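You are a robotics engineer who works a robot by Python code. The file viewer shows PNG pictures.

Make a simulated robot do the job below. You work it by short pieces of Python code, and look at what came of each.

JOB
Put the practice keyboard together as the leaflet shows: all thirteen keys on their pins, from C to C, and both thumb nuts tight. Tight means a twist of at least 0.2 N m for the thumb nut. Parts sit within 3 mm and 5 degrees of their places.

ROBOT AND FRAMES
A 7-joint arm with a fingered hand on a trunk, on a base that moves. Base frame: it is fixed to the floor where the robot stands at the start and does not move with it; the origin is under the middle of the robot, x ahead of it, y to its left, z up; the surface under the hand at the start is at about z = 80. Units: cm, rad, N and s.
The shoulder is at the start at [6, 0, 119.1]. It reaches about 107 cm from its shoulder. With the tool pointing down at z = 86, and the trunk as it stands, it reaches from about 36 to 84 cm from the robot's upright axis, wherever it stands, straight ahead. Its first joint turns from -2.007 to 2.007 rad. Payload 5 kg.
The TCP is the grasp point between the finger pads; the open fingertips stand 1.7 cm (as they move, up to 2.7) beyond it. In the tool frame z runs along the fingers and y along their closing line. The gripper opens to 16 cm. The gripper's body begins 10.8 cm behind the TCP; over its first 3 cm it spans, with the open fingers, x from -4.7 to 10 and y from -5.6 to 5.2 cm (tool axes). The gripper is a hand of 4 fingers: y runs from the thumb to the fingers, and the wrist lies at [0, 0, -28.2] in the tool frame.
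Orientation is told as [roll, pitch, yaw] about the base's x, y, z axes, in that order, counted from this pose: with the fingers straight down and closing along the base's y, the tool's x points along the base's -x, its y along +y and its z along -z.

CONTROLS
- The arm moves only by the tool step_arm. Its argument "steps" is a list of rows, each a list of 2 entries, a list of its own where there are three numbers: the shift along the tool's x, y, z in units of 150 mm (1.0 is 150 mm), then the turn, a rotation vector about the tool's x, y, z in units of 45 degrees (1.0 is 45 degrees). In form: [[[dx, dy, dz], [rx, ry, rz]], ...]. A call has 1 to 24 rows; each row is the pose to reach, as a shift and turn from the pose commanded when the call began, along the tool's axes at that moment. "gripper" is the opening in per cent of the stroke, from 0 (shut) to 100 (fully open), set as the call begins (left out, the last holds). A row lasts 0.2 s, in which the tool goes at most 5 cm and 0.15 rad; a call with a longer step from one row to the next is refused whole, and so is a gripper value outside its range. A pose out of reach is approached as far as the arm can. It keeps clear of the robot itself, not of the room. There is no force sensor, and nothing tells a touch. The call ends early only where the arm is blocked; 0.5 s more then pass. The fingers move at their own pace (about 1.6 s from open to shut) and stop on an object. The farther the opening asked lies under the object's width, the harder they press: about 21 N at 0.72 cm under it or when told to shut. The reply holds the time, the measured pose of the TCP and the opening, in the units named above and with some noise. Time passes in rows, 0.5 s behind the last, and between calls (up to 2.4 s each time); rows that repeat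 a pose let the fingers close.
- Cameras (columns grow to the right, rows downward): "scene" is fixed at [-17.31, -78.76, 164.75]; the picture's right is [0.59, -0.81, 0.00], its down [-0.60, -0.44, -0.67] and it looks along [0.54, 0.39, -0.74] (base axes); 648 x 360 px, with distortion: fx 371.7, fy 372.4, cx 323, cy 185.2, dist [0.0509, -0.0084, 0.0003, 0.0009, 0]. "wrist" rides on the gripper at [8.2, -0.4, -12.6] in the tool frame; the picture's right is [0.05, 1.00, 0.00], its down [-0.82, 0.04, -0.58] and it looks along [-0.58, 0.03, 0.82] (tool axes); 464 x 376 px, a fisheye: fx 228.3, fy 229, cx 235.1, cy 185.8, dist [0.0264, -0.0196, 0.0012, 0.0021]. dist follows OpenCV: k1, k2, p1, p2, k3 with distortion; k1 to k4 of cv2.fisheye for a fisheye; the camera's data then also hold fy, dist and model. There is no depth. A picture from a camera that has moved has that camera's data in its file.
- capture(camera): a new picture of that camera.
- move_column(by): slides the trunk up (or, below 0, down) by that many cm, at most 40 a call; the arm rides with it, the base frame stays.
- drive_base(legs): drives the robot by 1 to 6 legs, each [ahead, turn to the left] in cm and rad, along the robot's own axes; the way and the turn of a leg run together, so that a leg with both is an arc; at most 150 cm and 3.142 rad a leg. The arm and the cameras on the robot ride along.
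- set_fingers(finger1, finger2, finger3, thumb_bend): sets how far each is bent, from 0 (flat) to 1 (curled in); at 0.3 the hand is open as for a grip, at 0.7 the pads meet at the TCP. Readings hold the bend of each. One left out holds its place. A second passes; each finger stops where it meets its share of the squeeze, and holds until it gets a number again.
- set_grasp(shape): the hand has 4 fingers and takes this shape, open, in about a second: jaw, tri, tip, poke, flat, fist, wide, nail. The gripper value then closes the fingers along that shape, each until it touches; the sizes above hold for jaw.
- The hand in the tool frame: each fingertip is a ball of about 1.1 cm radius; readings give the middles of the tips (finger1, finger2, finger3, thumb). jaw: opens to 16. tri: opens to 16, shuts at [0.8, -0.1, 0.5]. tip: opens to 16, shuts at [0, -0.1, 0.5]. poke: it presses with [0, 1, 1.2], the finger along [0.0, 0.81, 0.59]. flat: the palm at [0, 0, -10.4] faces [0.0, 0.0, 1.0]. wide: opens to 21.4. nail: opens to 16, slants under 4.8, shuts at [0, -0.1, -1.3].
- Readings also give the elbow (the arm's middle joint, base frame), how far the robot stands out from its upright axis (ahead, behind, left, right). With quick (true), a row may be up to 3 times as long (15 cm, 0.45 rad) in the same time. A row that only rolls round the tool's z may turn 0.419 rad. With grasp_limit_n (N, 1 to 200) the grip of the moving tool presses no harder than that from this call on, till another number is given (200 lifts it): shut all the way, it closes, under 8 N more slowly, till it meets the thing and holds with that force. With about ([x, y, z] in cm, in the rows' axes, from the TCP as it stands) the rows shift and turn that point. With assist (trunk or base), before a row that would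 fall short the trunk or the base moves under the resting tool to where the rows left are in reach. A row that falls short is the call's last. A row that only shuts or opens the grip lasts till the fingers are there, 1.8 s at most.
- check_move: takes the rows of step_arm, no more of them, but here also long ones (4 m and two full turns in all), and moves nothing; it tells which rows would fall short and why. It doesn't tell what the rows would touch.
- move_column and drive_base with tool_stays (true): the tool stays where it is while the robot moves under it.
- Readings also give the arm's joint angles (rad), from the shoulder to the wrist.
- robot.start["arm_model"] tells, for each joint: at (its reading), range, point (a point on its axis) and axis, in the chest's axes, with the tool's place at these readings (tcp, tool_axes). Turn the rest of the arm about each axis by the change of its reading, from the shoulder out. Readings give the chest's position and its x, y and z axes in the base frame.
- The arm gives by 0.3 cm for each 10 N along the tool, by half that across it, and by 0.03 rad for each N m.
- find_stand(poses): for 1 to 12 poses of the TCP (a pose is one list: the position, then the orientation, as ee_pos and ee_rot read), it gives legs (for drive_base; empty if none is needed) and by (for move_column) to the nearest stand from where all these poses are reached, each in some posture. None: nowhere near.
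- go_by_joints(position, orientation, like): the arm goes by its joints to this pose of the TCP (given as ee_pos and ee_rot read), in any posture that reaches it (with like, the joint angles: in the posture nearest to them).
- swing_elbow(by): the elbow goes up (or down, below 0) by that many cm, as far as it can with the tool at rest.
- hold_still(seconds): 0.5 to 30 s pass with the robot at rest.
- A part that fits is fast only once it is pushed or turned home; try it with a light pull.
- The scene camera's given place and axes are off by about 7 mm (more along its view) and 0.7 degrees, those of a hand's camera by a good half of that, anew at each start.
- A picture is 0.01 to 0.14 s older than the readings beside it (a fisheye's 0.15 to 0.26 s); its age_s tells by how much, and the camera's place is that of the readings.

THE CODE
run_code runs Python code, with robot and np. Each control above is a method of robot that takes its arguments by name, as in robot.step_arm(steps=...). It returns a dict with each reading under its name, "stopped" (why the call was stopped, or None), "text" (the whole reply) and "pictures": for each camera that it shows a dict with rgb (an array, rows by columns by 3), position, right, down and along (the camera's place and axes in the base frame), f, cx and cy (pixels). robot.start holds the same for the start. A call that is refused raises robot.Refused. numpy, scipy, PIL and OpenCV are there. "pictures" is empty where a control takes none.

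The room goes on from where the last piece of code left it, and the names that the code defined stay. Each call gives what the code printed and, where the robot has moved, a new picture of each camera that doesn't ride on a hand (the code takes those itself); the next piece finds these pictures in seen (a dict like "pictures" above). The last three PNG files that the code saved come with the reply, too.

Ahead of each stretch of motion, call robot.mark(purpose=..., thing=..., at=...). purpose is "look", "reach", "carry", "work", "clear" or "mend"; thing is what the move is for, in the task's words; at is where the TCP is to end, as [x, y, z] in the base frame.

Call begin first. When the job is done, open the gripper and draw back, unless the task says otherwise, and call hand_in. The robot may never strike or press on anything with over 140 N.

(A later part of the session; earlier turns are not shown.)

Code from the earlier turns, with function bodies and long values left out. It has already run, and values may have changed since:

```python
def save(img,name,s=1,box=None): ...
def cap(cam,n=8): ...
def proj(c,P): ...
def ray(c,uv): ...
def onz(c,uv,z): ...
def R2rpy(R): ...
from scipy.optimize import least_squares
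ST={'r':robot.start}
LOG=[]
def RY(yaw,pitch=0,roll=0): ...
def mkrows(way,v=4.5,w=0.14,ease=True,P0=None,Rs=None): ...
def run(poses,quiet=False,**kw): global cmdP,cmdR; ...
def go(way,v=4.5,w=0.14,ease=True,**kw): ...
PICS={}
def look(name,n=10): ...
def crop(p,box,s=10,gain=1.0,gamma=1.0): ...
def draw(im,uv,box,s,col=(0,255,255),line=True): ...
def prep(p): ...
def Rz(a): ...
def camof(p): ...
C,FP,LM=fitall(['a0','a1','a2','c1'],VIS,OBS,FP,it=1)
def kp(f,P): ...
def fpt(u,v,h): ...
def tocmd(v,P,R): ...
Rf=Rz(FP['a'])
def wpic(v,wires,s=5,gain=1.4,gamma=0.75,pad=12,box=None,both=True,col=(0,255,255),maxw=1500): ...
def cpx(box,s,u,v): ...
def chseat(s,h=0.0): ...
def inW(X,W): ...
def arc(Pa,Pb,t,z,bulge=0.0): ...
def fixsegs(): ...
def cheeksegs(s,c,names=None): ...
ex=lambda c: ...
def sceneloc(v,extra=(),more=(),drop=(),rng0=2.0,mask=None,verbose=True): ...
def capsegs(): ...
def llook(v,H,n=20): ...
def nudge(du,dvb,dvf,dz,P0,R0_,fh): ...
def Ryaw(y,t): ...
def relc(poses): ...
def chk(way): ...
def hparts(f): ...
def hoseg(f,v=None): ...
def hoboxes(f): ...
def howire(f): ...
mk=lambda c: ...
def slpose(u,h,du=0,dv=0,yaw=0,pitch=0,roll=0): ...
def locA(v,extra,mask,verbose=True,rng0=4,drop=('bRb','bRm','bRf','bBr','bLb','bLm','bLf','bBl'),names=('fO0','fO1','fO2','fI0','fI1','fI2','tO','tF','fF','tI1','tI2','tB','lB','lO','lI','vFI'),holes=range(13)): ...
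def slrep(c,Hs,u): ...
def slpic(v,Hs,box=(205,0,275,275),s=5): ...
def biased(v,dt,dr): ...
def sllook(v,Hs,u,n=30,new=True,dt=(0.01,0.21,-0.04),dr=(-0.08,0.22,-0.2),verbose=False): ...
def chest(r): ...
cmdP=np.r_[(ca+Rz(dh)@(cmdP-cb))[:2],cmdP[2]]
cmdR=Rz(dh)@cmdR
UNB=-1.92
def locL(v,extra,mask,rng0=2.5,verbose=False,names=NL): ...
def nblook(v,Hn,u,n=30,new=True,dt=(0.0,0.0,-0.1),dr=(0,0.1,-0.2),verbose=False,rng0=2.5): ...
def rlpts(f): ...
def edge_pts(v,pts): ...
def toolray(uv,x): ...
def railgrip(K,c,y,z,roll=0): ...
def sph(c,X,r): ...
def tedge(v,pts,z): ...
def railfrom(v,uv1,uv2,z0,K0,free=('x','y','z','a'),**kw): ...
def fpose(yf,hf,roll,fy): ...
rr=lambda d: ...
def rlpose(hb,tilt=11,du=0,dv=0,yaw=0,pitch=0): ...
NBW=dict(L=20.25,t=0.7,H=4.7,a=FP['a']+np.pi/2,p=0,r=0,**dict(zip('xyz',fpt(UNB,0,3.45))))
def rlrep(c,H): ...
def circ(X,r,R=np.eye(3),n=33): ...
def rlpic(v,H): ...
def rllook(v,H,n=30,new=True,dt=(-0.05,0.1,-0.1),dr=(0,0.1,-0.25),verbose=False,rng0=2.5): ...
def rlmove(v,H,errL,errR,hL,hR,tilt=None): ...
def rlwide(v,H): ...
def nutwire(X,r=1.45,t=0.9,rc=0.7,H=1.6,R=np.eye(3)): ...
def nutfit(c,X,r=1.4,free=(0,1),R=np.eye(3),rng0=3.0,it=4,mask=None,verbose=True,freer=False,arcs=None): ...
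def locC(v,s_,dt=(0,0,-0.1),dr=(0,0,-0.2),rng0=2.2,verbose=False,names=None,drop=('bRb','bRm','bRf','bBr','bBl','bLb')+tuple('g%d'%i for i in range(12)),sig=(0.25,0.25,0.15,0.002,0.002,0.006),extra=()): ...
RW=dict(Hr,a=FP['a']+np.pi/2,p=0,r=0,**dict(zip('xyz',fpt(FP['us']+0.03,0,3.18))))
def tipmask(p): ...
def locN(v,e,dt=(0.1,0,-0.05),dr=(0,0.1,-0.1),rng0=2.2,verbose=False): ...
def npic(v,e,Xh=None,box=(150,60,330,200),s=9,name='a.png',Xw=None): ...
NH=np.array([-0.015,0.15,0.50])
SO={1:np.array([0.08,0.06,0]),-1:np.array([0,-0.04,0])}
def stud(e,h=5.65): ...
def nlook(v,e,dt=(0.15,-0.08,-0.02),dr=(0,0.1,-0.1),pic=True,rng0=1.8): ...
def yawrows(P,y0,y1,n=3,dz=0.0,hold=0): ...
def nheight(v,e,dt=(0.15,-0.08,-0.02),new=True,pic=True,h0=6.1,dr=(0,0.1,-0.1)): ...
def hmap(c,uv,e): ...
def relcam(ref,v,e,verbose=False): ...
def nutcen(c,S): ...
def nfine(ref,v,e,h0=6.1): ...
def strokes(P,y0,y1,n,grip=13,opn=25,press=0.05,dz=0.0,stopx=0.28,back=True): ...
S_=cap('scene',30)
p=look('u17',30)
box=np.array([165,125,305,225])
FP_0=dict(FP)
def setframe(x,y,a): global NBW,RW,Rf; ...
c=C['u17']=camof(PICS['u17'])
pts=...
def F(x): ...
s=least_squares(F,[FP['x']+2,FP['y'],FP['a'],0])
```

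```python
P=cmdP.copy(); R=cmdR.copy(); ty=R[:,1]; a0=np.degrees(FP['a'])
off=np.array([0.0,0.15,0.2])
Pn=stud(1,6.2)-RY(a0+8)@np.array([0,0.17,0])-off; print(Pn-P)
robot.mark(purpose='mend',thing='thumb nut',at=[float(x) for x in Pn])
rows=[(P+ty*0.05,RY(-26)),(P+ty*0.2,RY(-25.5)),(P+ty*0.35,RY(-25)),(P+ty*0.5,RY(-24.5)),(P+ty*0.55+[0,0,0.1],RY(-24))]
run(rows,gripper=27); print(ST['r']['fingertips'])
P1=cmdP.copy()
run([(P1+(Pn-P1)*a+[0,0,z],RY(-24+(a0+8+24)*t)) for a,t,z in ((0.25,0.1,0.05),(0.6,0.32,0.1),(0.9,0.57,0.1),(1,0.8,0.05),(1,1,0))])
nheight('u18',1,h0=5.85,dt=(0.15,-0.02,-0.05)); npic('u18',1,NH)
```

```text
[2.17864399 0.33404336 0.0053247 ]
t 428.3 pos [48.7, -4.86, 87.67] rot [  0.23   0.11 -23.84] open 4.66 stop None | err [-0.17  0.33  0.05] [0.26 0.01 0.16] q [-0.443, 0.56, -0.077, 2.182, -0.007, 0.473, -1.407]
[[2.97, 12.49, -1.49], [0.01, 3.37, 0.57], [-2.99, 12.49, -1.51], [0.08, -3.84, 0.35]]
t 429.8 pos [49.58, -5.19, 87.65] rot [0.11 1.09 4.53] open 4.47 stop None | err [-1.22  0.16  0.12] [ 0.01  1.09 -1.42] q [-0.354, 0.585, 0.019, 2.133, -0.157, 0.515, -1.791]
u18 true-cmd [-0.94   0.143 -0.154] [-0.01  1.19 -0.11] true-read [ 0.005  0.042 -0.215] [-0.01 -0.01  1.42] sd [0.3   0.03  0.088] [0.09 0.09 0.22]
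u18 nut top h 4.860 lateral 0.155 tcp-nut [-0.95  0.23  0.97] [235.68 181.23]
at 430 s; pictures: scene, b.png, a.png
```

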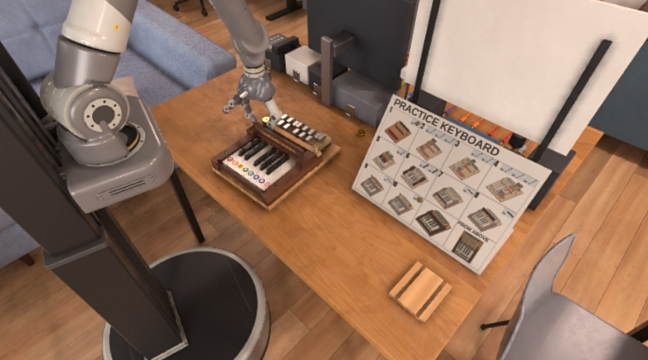

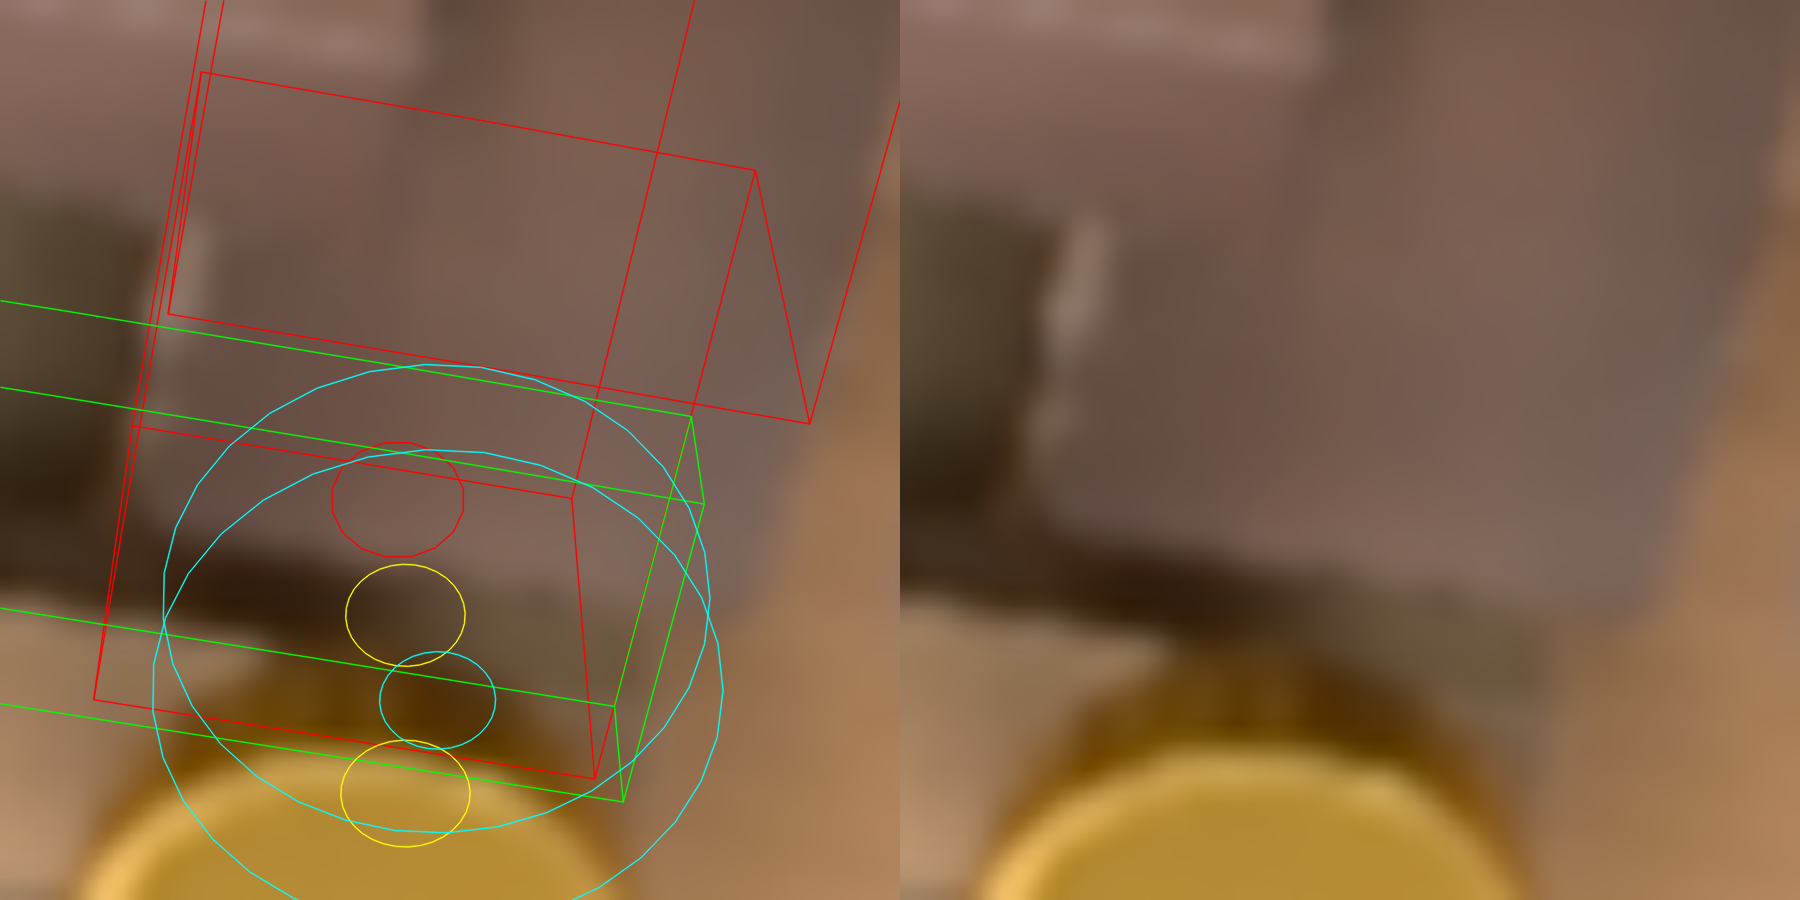

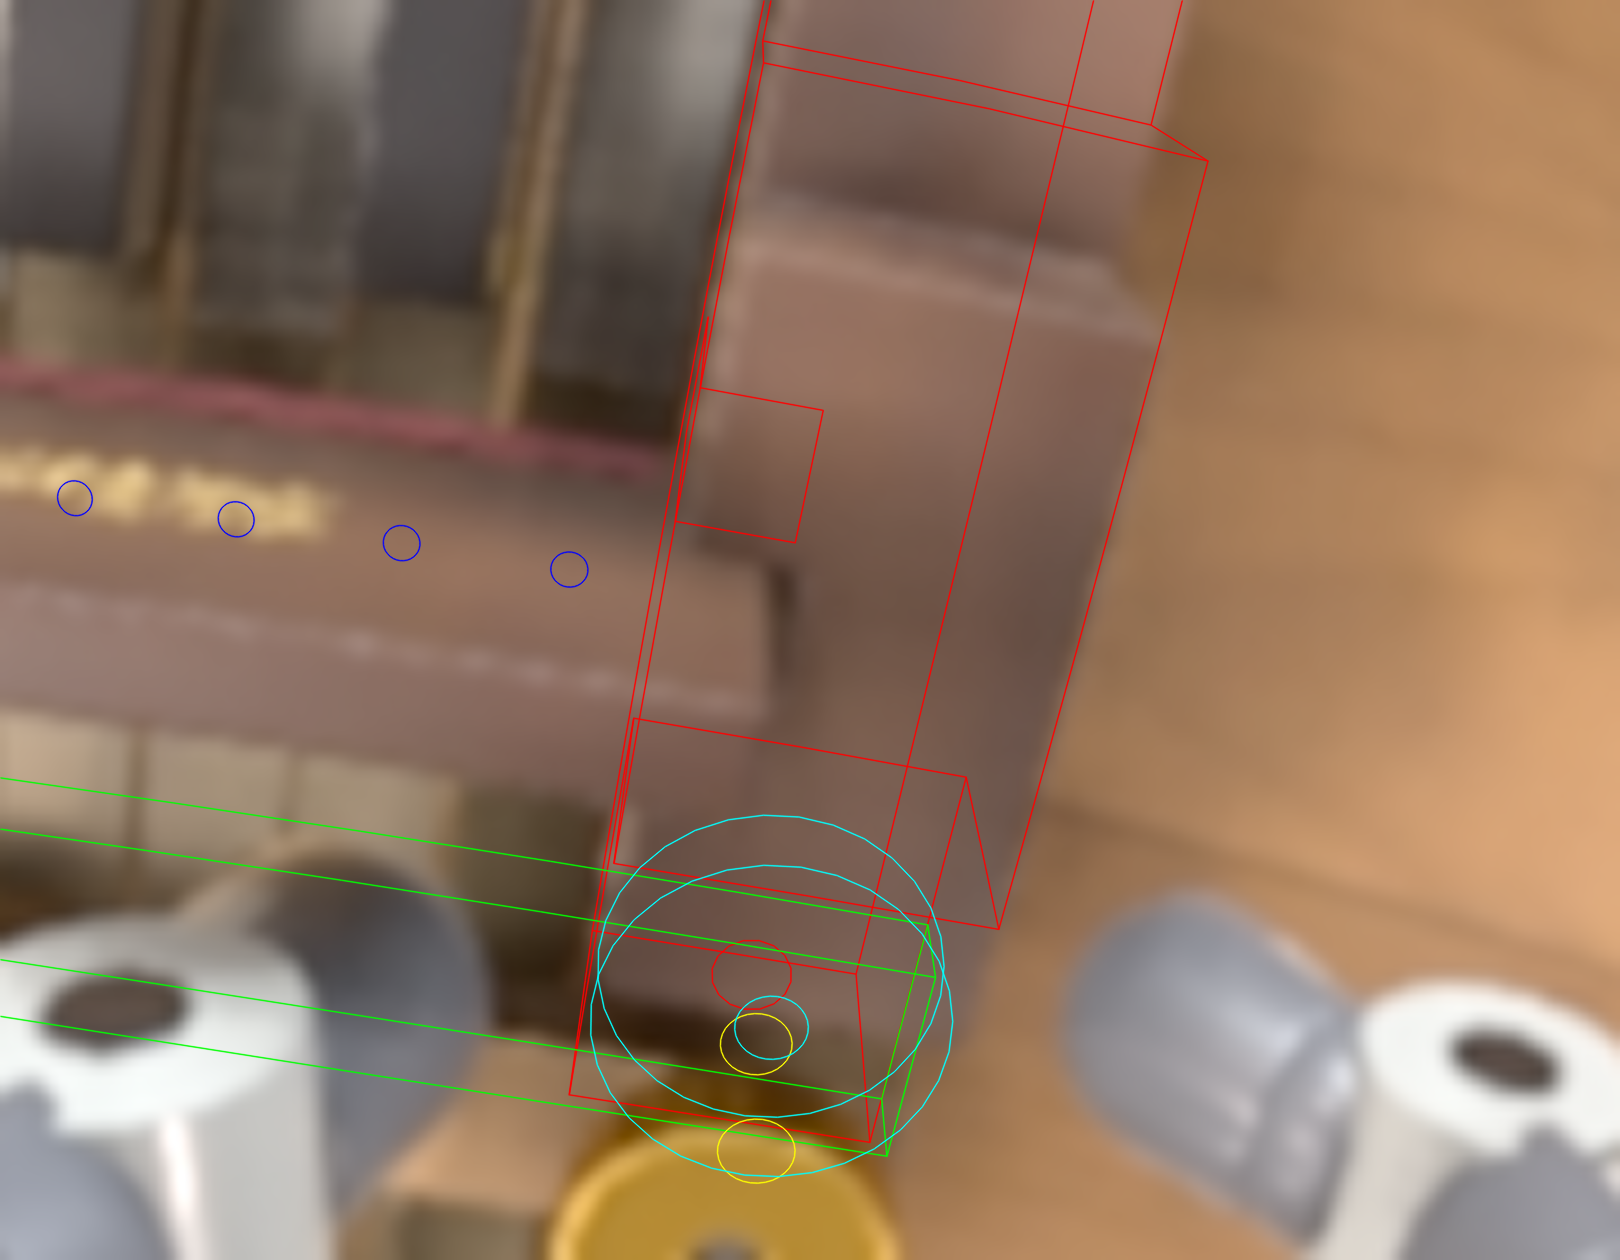

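```python
import inspect
r=ST['r']
print({k:(np.round(v,3).tolist() if isinstance(v,(list,np.ndarray)) and k not in('pictures',) else v) for k,v in r.items() if k not in ('pictures','text')})
print(cmdP, R2rpy(cmdR))
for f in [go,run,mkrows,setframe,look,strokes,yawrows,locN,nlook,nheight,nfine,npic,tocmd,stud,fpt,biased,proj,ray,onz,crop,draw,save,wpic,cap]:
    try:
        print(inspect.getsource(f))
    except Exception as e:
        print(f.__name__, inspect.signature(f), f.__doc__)
```

```text
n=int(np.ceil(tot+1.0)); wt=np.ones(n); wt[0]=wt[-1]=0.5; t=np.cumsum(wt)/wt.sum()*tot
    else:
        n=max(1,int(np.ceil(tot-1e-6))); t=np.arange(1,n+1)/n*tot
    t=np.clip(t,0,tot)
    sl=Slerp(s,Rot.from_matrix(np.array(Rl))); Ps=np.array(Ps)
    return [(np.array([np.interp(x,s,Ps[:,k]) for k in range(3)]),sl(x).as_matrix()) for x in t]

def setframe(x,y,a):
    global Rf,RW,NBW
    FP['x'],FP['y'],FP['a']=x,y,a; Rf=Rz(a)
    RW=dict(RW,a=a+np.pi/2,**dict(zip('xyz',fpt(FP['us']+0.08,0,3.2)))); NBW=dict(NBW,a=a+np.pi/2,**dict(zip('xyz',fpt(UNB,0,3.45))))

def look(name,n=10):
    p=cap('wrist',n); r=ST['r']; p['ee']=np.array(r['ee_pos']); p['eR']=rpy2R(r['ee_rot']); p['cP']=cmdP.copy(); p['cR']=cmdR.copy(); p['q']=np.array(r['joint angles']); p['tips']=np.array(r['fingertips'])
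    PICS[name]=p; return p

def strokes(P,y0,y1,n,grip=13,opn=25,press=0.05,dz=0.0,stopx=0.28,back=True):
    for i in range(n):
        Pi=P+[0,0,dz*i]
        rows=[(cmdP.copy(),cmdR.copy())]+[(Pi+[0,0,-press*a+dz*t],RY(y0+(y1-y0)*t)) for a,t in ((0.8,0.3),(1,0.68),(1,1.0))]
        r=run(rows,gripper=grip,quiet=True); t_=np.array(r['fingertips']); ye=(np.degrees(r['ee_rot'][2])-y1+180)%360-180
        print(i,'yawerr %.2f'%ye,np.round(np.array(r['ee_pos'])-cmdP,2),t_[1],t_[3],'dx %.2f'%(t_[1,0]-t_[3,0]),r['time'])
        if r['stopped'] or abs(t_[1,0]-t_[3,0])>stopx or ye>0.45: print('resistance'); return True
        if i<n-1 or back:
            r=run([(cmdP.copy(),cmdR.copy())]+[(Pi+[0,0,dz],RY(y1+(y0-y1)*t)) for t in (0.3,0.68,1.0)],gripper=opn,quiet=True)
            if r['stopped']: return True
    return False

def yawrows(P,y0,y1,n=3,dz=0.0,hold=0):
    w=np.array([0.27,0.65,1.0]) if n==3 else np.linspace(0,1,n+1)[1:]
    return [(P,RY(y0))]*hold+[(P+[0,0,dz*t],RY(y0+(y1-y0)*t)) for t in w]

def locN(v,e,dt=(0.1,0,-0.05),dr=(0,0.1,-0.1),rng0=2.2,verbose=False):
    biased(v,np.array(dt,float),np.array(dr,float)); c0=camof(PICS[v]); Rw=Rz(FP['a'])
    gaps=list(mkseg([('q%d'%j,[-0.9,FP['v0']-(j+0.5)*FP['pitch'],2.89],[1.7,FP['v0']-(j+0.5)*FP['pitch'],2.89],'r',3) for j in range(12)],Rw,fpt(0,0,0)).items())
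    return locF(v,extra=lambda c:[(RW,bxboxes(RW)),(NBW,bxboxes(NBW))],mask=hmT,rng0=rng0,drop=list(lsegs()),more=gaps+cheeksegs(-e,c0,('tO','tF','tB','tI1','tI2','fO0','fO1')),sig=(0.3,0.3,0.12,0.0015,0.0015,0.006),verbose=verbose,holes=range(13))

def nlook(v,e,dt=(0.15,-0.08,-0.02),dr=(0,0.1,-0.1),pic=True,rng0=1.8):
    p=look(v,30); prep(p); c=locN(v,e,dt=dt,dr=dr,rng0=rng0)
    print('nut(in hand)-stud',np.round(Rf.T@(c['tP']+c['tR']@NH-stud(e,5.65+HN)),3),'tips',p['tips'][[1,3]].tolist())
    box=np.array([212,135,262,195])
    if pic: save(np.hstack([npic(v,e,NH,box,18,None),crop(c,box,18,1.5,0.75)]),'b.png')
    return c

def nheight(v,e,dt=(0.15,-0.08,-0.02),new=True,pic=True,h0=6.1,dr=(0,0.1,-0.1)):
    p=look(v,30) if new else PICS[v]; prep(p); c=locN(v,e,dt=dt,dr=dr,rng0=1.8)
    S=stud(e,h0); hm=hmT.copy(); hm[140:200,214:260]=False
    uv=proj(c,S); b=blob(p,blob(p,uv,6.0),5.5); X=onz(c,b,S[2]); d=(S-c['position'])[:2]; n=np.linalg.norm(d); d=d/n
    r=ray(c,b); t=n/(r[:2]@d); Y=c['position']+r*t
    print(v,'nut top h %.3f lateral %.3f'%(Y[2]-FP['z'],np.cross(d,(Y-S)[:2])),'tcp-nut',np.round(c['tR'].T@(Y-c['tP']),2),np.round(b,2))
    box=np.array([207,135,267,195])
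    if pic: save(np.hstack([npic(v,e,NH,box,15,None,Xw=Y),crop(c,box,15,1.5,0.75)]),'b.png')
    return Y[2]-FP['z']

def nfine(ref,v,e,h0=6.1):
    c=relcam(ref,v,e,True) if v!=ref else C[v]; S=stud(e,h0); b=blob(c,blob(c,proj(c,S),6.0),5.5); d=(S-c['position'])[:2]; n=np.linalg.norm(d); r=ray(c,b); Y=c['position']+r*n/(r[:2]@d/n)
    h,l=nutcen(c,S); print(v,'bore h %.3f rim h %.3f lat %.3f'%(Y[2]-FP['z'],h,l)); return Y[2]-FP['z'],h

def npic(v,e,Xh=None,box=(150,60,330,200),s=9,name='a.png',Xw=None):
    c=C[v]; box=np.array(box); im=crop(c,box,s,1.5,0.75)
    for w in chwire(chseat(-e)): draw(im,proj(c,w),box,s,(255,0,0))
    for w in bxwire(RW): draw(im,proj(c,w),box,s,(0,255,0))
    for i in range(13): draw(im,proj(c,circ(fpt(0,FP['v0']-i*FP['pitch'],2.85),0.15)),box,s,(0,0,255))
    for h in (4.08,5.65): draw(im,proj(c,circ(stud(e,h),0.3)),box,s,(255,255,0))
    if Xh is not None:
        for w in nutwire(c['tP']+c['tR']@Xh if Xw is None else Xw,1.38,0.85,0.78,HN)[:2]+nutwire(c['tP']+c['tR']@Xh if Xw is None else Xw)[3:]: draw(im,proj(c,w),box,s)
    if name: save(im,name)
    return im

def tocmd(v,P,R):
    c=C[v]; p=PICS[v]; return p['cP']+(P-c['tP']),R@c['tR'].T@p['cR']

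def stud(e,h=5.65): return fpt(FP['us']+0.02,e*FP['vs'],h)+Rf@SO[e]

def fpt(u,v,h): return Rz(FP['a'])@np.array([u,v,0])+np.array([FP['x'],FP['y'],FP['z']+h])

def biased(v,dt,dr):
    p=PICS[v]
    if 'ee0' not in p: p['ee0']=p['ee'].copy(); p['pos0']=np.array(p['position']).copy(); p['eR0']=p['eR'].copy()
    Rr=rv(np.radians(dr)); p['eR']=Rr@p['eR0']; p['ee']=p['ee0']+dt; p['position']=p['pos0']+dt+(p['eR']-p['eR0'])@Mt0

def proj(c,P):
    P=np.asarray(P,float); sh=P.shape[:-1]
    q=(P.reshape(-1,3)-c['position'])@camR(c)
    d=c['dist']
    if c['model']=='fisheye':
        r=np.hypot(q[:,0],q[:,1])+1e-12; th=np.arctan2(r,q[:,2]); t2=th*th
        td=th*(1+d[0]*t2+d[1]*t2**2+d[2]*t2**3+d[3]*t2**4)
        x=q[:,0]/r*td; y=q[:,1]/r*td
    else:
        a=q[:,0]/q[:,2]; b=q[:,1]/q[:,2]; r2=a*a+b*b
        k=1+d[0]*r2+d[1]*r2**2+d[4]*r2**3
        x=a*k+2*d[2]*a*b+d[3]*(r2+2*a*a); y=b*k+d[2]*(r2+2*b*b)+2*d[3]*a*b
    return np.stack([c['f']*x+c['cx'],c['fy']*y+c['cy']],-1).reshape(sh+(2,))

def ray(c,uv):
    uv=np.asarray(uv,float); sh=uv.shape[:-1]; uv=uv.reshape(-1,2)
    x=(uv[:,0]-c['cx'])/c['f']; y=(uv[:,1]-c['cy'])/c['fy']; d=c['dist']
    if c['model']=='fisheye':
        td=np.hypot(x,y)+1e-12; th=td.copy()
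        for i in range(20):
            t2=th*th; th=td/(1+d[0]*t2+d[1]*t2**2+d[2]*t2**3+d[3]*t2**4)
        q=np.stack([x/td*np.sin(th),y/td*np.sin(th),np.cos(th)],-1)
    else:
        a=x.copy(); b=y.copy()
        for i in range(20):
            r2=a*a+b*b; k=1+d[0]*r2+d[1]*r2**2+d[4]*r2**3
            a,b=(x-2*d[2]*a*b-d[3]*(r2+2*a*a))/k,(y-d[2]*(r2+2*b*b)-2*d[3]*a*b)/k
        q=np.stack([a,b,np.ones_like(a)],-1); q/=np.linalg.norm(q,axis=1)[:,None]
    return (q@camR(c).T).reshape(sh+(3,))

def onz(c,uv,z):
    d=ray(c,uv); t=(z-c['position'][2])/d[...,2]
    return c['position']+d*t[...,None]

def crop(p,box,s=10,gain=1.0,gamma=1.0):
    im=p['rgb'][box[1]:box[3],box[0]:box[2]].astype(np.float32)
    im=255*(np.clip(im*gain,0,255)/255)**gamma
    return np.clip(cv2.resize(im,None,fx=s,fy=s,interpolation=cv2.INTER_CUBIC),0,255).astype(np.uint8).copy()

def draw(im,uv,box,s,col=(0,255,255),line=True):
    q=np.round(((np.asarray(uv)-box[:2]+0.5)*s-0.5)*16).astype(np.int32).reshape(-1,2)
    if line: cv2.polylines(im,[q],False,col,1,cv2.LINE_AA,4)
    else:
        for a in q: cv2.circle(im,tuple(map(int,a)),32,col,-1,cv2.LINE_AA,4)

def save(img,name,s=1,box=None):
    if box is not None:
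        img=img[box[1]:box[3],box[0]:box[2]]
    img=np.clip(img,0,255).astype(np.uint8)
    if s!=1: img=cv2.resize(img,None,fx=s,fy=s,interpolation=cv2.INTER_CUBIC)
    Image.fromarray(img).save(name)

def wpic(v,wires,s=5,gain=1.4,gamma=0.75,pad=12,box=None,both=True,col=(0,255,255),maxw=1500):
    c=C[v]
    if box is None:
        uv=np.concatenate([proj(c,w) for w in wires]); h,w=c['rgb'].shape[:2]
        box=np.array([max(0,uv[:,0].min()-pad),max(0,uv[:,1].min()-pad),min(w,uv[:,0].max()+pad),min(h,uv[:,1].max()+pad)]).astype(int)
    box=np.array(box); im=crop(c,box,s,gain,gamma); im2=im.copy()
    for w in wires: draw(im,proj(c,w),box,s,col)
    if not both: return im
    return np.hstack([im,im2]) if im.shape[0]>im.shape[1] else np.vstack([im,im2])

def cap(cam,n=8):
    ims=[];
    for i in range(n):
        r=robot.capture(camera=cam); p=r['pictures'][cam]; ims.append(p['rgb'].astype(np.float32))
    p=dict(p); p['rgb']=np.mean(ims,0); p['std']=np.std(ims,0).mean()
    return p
at 430 s; pictures: none, as the robot has not moved
```

```python
r=ST['r']
print({k:(np.round(v,3).tolist() if isinstance(v,(list,np.ndarray)) else v) for k,v in r.items() if k not in ('pictures','text')})
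print(cmdP, R2rpy(cmdR))
print(FP,SO)
```

```text
{'stopped': None, 'time': 429.8, 'ee_pos': [49.58, -5.19, 87.65], 'ee_rot': [0.002, 0.019, 0.079], 'opening': 4.47, 'shape': 'tip', 'bend': [0.01, 0.59, 0.02, 0.59], 'fingertips': [[2.97, 12.49, -1.49], [0.01, 3.37, 0.57], [-2.99, 12.49, -1.51], [0.03, -3.57, 0.41]], 'joint angles': [-0.354, 0.585, 0.019, 2.133, -0.157, 0.515, -1.791], 'elbow': [30.39, -4.84, 149.93], "joints allow a turn about the tool's z of": [6.283, -1.92], 'trunk travel left (down, up)': [-80.9, 18.1], 'robot x, y, heading': [0.34, -1.49, -0.403], 'stands out': [53.4, 30.2, 34.5, 34.5], 'chest position': [0.21, -1.26, 119.98], 'chest axes': [[0.919, -0.394, 0.001], [0.394, 0.919, 0.001], [-0.001, 0.0, 1.0]]}
[50.80087006 -5.34895167 87.52614969] [0.         0.         0.10382978]
{'x': np.float64(47.01086920042181), 'y': np.float64(-15.82267225445676), 'a': np.float64(-0.03579656038785303), 'z': np.float64(81.52614969281115), 'uF': np.float64(-19.61974258000667), 'uB': np.float64(13.682729127435891), 'hw': np.float64(12.769046492701829), 'r0': np.float64(-16.65933699146704), 'r1': np.float64(-10.935023491294224), 'rw': np.float64(9.366343539911473), 'rh': np.float64(0.11786360341034753), 'g0': np.float64(10.343420456575803), 'g1': np.float64(12.896698498297763), 'gw': np.float64(9.393425520472306), 'gh': np.float64(1.1156612329887226), 'bu': np.float64(0.36136079704677165), 'bh': np.float64(1.0742035389236146), 'v0': np.float64(8.74545180849421), 'pitch': np.float64(1.3740015125800478), 'ub': np.float64(11.714740961310762), 'us': np.float64(3.2837020068168337), 'vs': np.float64(10.860900317858677), 'ud': np.float64(-14.360632985480446)} {1: array([0.08, 0.06, 0.  ]), -1: array([ 0.  , -0.04,  0.  ])}
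at 430 s; pictures: none, as the robot has not moved
```

```python
p=PICS['u18']; save(crop(p,np.array([60,0,420,300]),4,1.4,0.75),'a.png')
S23=cap('scene',12); 
print(proj(camof(S23) if False else C.get('scene',camof(S23)),fpt(0,0,0)) if True else '')
save(S23['rgb'],'b.png',2)
```

```text
Traceback (most recent call last):
  File "code272", line 3, in <module>
    print(proj(camof(S23) if False else C.get('scene',camof(S23)),fpt(0,0,0)) if True else '')
                                                      ~~~~~^^^^^
  File "code13", line 7, in camof
    R=p['eR']; t=(p['ee']+p['position']-R@Mt0)/2
      ~^^^^^^
KeyError: 'eR'
at 430 s; pictures: a.png
```

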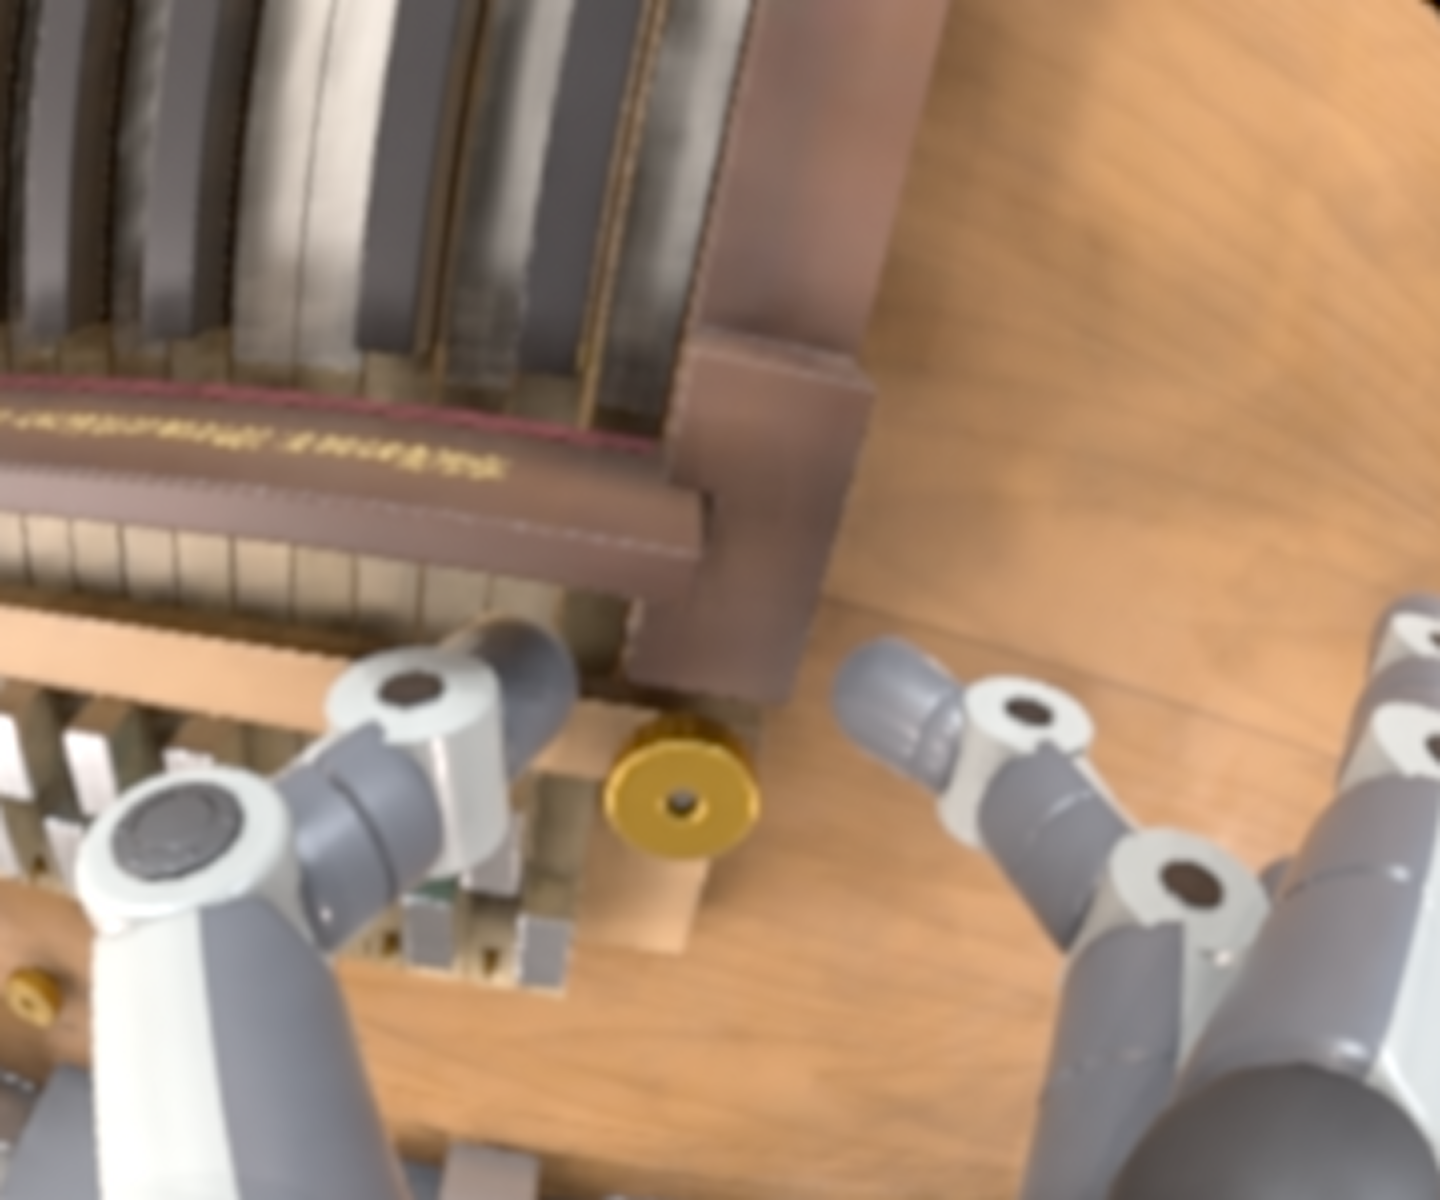

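```python
for cP,cR,r in LOG[-12:]:
    print(r['time'],np.round(cP,2),'%.1f'%np.degrees(R2rpy(cR)[2]),'err',np.round(np.array(r['ee_pos'])-cP,2),np.round(np.degrees(np.array(r['ee_rot'])-R2rpy(cR)),2),r['opening'],r['robot x, y, heading'],r['chest position'],r['stopped'])
save(S23['rgb'],'b.png',2)
box=np.array([150,60,400,260])
save(np.vstack([crop(S22,box,4,1.2,0.8),crop(S23,box,4,1.2,0.8)]),'a.png')
```

```text
408.7 [48.62 -5.68 87.94] 34.0 err [-0.19  0.19  0.27] [ 0.23 -0.29  0.15] 4.14 [0.34, -1.49, -0.403] [0.46, -1.43, 119.88] None
410.5 [48.62 -5.68 87.89] -27.0 err [-0.25  0.27  0.31] [ 0.29  0.23 -0.33] 2.62 [0.34, -1.49, -0.403] [0.39, -1.45, 119.88] None
412.7 [48.62 -5.68 87.94] 34.0 err [-0.08  0.27  0.25] [ 0.   -0.23  0.26] 4.11 [0.34, -1.49, -0.403] [0.55, -1.39, 119.94] None
414.6 [48.62 -5.68 87.89] -27.0 err [-0.21  0.28  0.17] [ 0.4   0.06 -0.33] 2.38 [0.34, -1.49, -0.403] [0.44, -1.3, 119.99] None
416.7 [48.62 -5.68 87.59] 18.0 err [-0.19  0.32  0.4 ] [0.11 0.06 0.33] 4.15 [0.34, -1.49, -0.403] [0.42, -1.28, 119.98] None
418.6 [48.62 -5.68 87.54] -27.0 err [-0.2   0.2   0.31] [ 0.34 -0.06  0.01] 2.84 [0.35, -1.49, -0.403] [0.44, -1.3, 120.03] None
420.7 [48.62 -5.68 87.59] 19.0 err [-0.21  0.31  0.38] [0.   0.   0.08] 3.84 [0.34, -1.49, -0.403] [0.44, -1.29, 120.03] None
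422.6 [48.62 -5.68 87.53] -27.0 err [-0.23  0.26  0.37] [0.   0.11 0.24] 2.42 [0.34, -1.49, -0.403] [0.5, -1.34, 119.98] None
424.7 [48.62 -5.68 87.58] 19.0 err [-1.03  0.07  0.18] [ 0.06  0.46 -0.72] 4.07 [0.34, -1.49, -0.403] [0.42, -1.34, 119.88] None
426.8 [48.62 -5.68 87.52] -27.0 err [-0.27  0.29  0.32] [0.4  0.29 1.39] 2.49 [0.35, -1.49, -0.403] [0.49, -1.38, 119.93] None
428.3 [48.87 -5.19 87.62] -24.0 err [-0.17  0.33  0.05] [0.23 0.11 0.16] 4.66 [0.34, -1.49, -0.403] [0.49, -1.36, 119.93] None
429.8 [50.8  -5.35 87.53] 5.9 err [-1.22  0.16  0.12] [ 0.11  1.09 -1.42] 4.47 [0.34, -1.49, -0.403] [0.21, -1.26, 119.98] None
Traceback (most recent call last):
  File "code273", line 5, in <module>
    save(np.vstack([crop(S22,box,4,1.2,0.8),crop(S23,box,4,1.2,0.8)]),'a.png')
                         ^^^
NameError: name 'S22' is not defined
at 430 s; pictures: b.png
```

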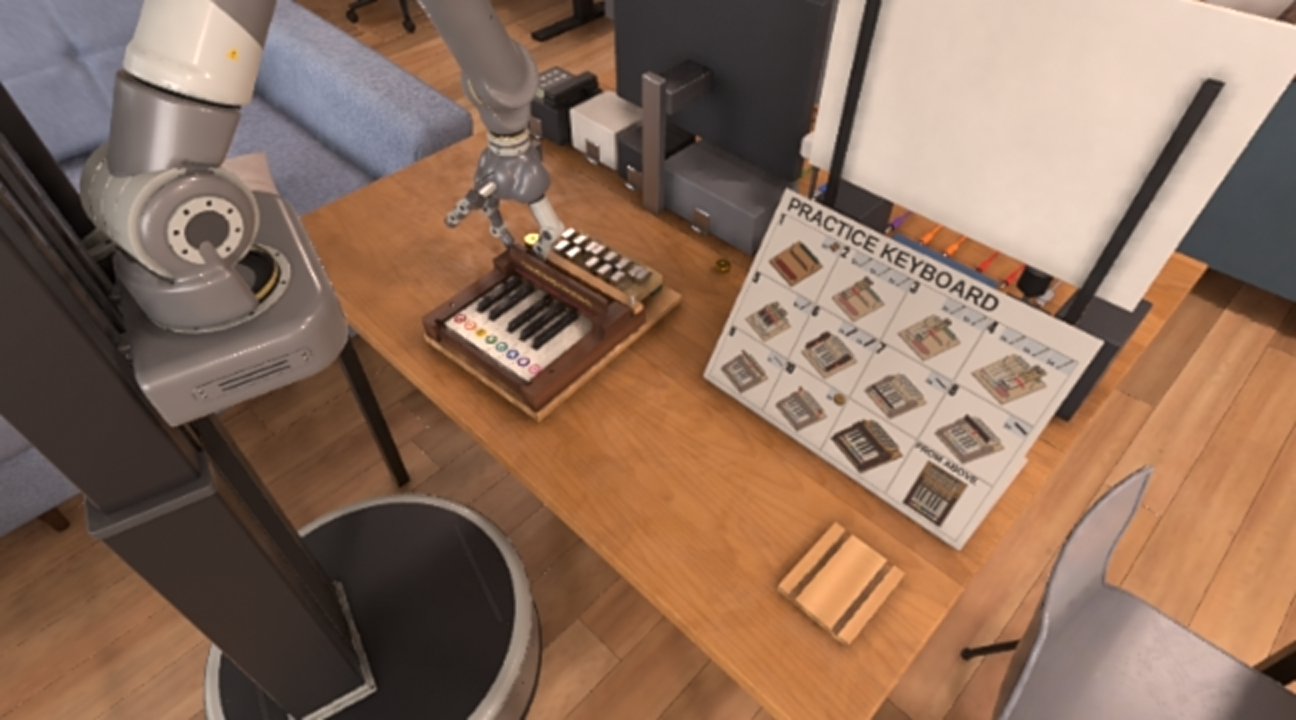

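```python
print([k for k in PICS if k[0]=='S'][-5:])
f=chseat(-1); print({k:(round(float(v),2)) for k,v in f.items() if np.isscalar(v)})
p=PICS['u18']; biased('u18',np.array([0.1,0,-0.05]),np.array([0,0.1,-0.1])); c=camof(p)
def pxx(x,y,box=(60,0),s=4): return np.array([box[0]+(x+0.5)/s-0.5,box[1]+(y+0.5)/s-0.5])
w=f['w']/2
def model():
    f=chseat(-1)
    return np.array([*kp(f,np.array([[f['u2'],-w,f['ht']],[f['u2'],w,f['ht']],[f['u1'],w,f['ht']],[f['u1'],-w,f['ht']]])),stud(1,5.87),fpt(FP['uB'],FP['hw'],0)])
obs=np.array([pxx(697,343),pxx(873,386),pxx(789,697),pxx(628,670),pxx(682,802),pxx(685,950)])
old=(FP['x'],FP['y'],FP['a'])
def res(x):
    setframe(*x); return (proj(c,model())-obs).ravel()
s=least_squares(res,old,x_scale=[1,1,0.02]); print(s.x,np.degrees(s.x[2]),np.round(s.fun,1)); setframe(*s.x)
C['u18']=c
save(npic('u18',1,None,(60,0,330,260),5,None),'a.png')
print(stud(1,5.87),Rf.T@(c['tP']-stud(1,0)))
```

```text
['Sr10', 'Ss1', 'S20', 'S21', 'S22']
{'w': 2.79, 'ub': 1.53, 'hl': 3.11, 'u1': -2.2, 'u2': -7.76, 'ht': 5.76, 's0': -4.74, 's1': -5.65, 'sd': 0.79, 'hf': 3.77, 'uf': -22.69, 'f0': -21.0, 'f1': -21.9, 'fd': 0.77, 'ud': -17.72, 'sb': 3.5, 'fb': 0.0, 'p': 0.0, 'r': 0.0, 'x': 50.68, 'y': -5.09, 'z': 81.53, 'a': -0.04, 's': -1.0}
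[ 47.66630528 -15.78097352  -0.07021223] -4.022864613920004 [-1.5 -0.8  1.9 -1.  -0.1  1.4 -0.6  1.   0.8 -0.5 -0.6  1.2]
[51.80782124 -5.12436297 87.39614969] [-1.98965262 -0.24432126  6.06061155]
at 430 s; pictures: a.png
```

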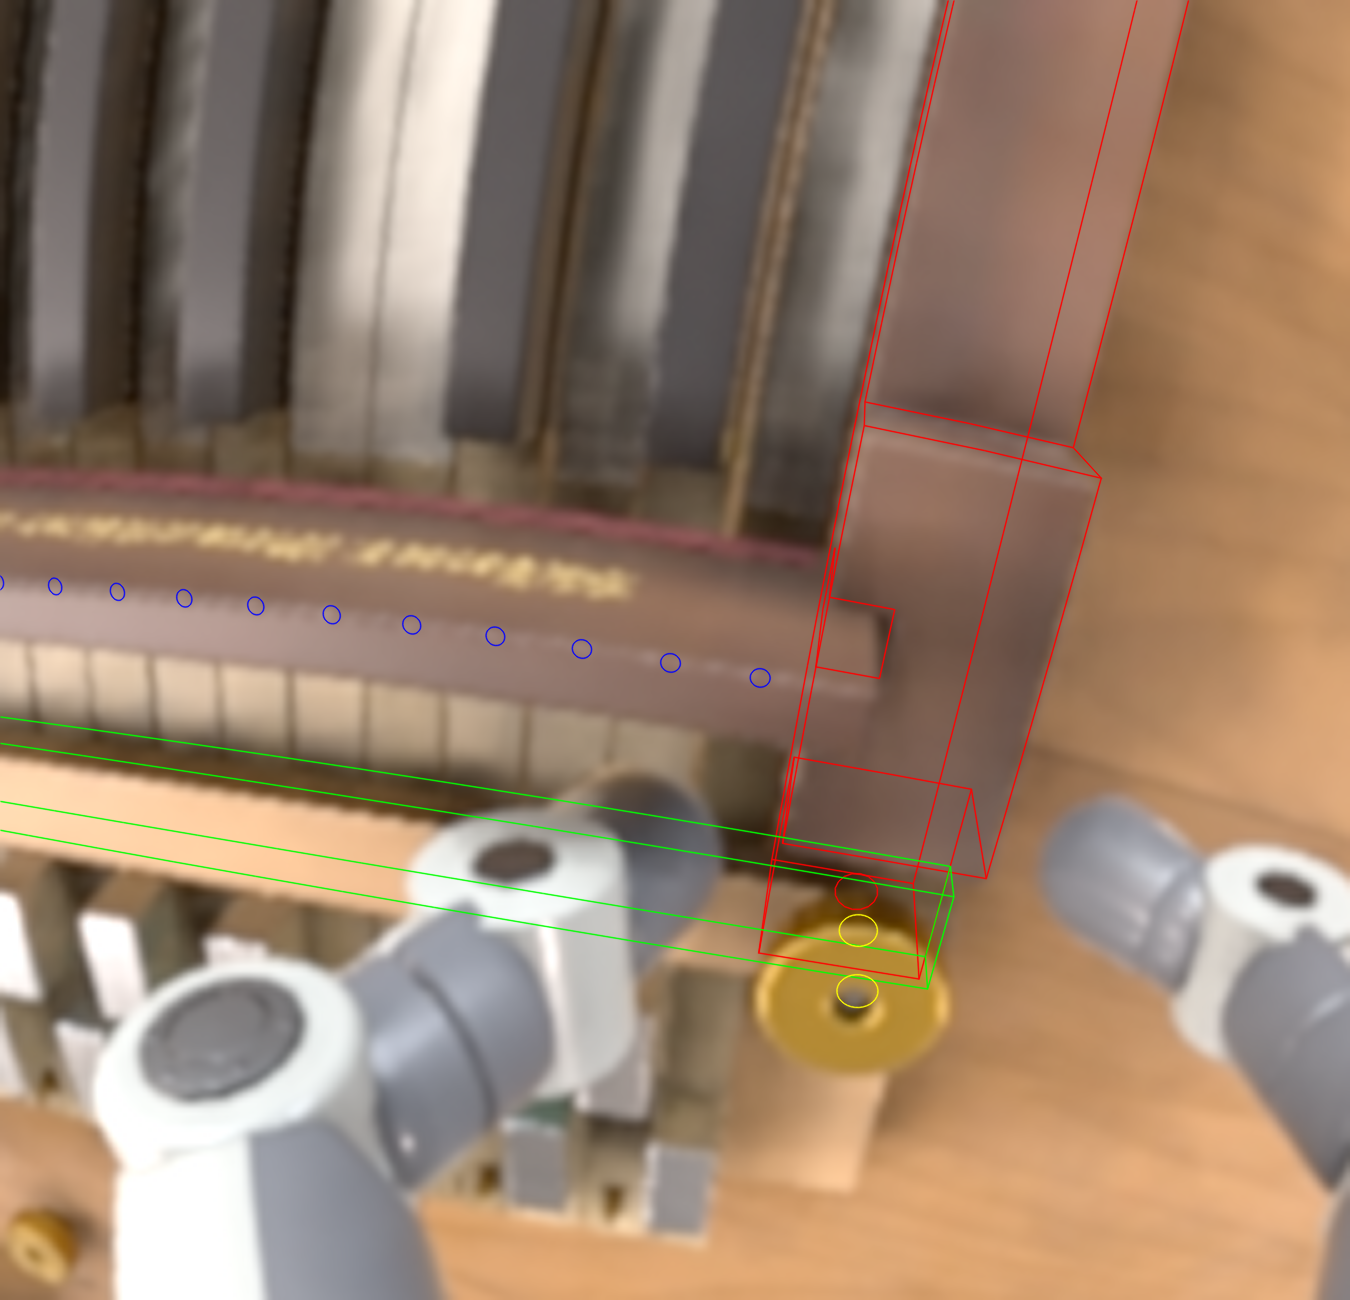

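```python
Sn=stud(1,5.87); a0=np.degrees(FP['a'])
PL=np.array([Sn[0]+0.04,Sn[1]-0.29,88.1])
robot.mark(purpose='mend',thing='left thumb nut',at=PL.tolist())
rows=[(np.array([49.9,-5.35,87.53]),RY(6)),(np.array([49.45,-5.35,87.75]),RY(6)),(np.array([49.5,-5.36,88.25]),RY(7)),(np.array([50.3,-5.38,88.35]),RY(8)),(np.array([51.3,-5.4,88.25]),RY(9.5)),(PL,RY(a0+14))]
r=run(rows,gripper=27)
c=nlook('u19',1,pic=False)
save(np.hstack([npic('u19',1,None,(150,60,330,230),5,None),crop(c,np.array((150,60,330,230)),5,1.5,0.75)]),'a.png')
```

```text
t 431.5 pos [51.53, -5.26, 88.38] rot [0.17 0.11 9.91] open 4.44 stop None | err [-0.32  0.15  0.28] [ 0.15  0.14 -0.07] q [-0.326, 0.586, 0.051, 2.094, -0.195, 0.539, -1.866]
u19 true-cmd [-0.112  0.225  0.122] [0.07 0.24 0.02] true-read [ 0.01   0.207 -0.103] [-0.08 -0.    0.19] sd [0.3   0.025 0.036] [0.13 0.09 0.12]
nut(in hand)-stud [-0.091  0.08  -1.104] tips [[0.01, 3.37, 0.57], [0.03, -3.57, 0.41]]
at 432 s; pictures: scene, a.png
```

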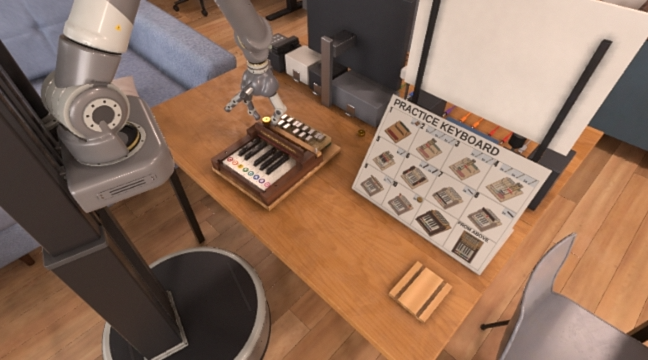

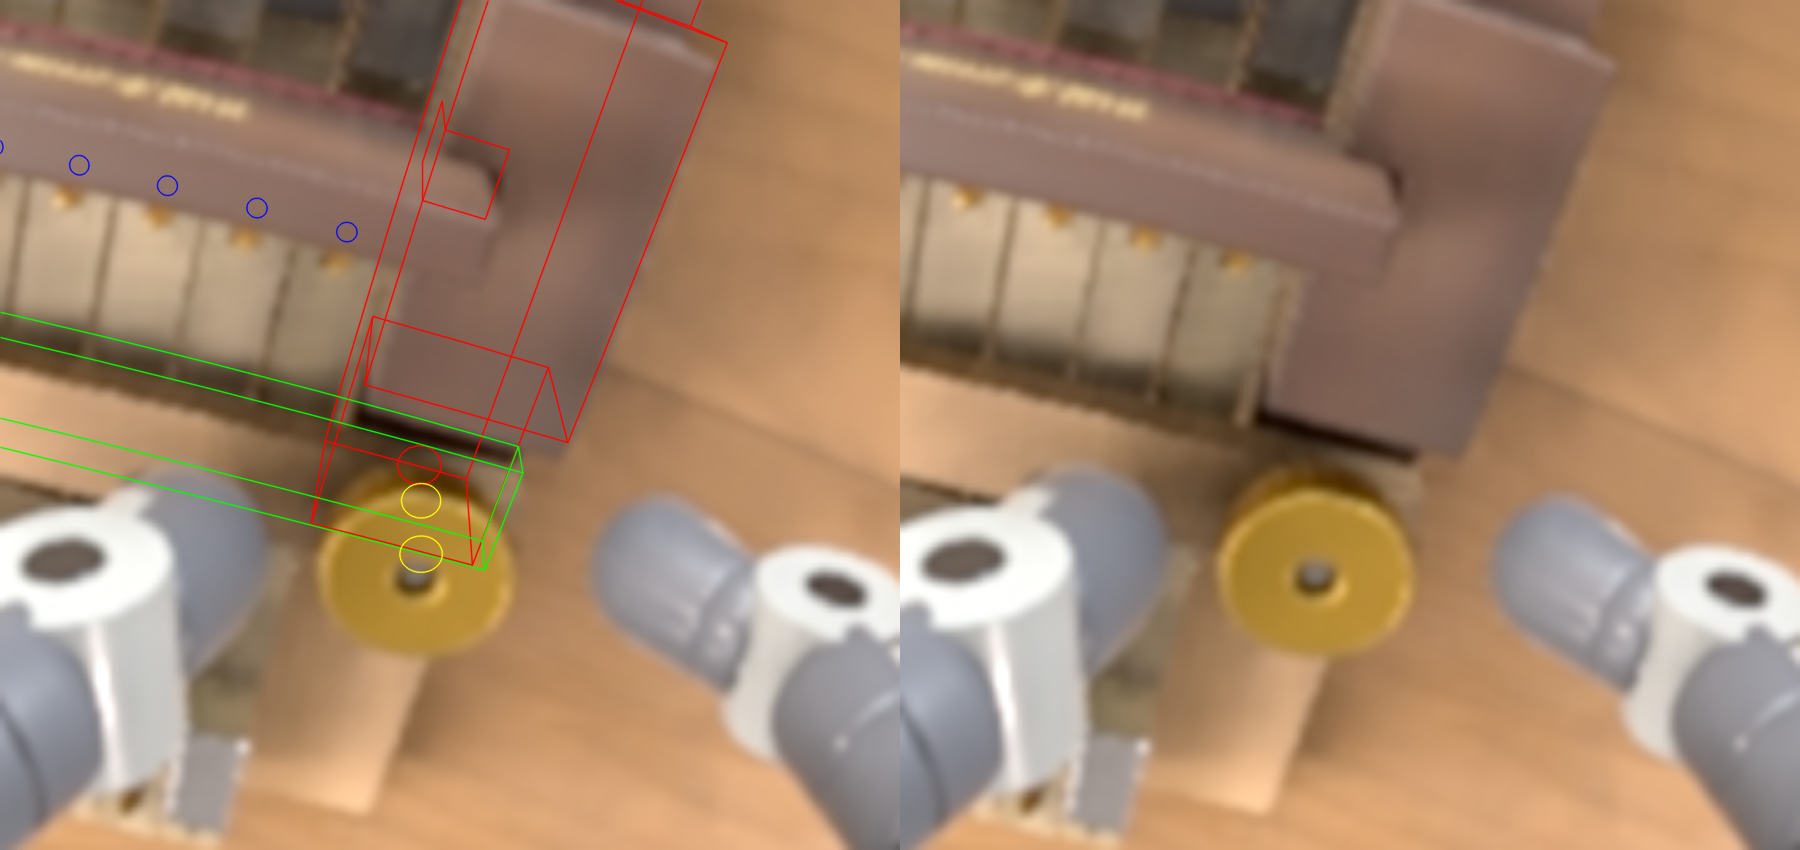

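```python
def fitframe(v,X,obs,dt=(0.15,0.0,-0.05),dr=(0,0.1,-0.1)):
    biased(v,np.array(dt,float),np.array(dr,float)); c=camof(PICS[v])
    def res(x):
        setframe(*x); return (proj(c,X())-obs).ravel()
    s=least_squares(res,(FP['x'],FP['y'],FP['a']),x_scale=[1,1,0.02]); setframe(*s.x); print(np.round(s.x,3),np.degrees(s.x[2]),np.round(s.fun,1)); C[v]=c; return c
b=(150,60); p=PICS['u19']
obs=np.array([pxx(*q,box=b,s=5) for q in [(337,261),(246,238),(160,215),(68,197),(416,573),(714,66),(563,461),(372,400),(371,810)]])
def X():
    f=chseat(-1)
    return np.array([*[fpt(0,FP['v0']-i*FP['pitch'],2.85) for i in range(4)],stud(1,5.87),*kp(f,np.array([[f['u2'],w,f['ht']],[f['u1'],w,f['ht']],[f['u1'],-w,f['ht']]])),fpt(FP['uB'],FP['hw'],0)])
c=fitframe('u19',X,obs)
c=locN('u19',1,dt=(0.15,0,-0.05),verbose=True)
save(npic('u19',1,NH,(40,10,330,230),5,None),'a.png')
print(Rf.T@(c['tP']-stud(1,0)))
```

```text
[ 48.17  -15.921  -0.055] -3.1654556743390168 [ 0.6 -1.3  1.  -1.1  0.4 -0.6  1.4 -0.8  0.5  1.5 -0.8 -0.3 -0.5 -0.
 -2.6  1.7  0.9  1.4]
 q0 -0.07/0.00(1) q1 -0.12/0.00(1) q2 -0.01/0.00(1) q3 -0.21/0.00(1) q4 -0.12/0.00(1) q5 0.13/0.00(1) q6 0.17/0.00(1) q7 0.18/0.00(1) q8 0.00/0.00(1) q9 0.12/0.00(1) q10 0.13/0.00(1) q11 0.21/0.00(1) c-1tB -0.19/0.18(3) c-1tF 0.13/0.32(4) c-1tO -0.13/0.12(6) c-1tI1 0.52/0.00(1) c-1tI2 0.54/0.16(2) c-1fO0 -0.00/0.18(2) c-1fO1 -0.19/0.00(1)
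u19 true-cmd [ 0.008  0.161 -0.06 ] [-0.52  0.23  0.45] true-read [ 0.129  0.063 -0.255] [-0.66 -0.01  0.62] sd [0.015 0.016 0.044] [0.19 0.09 0.13]
[-0.29324057 -0.06615349  6.51418323]
at 432 s; pictures: a.png
```

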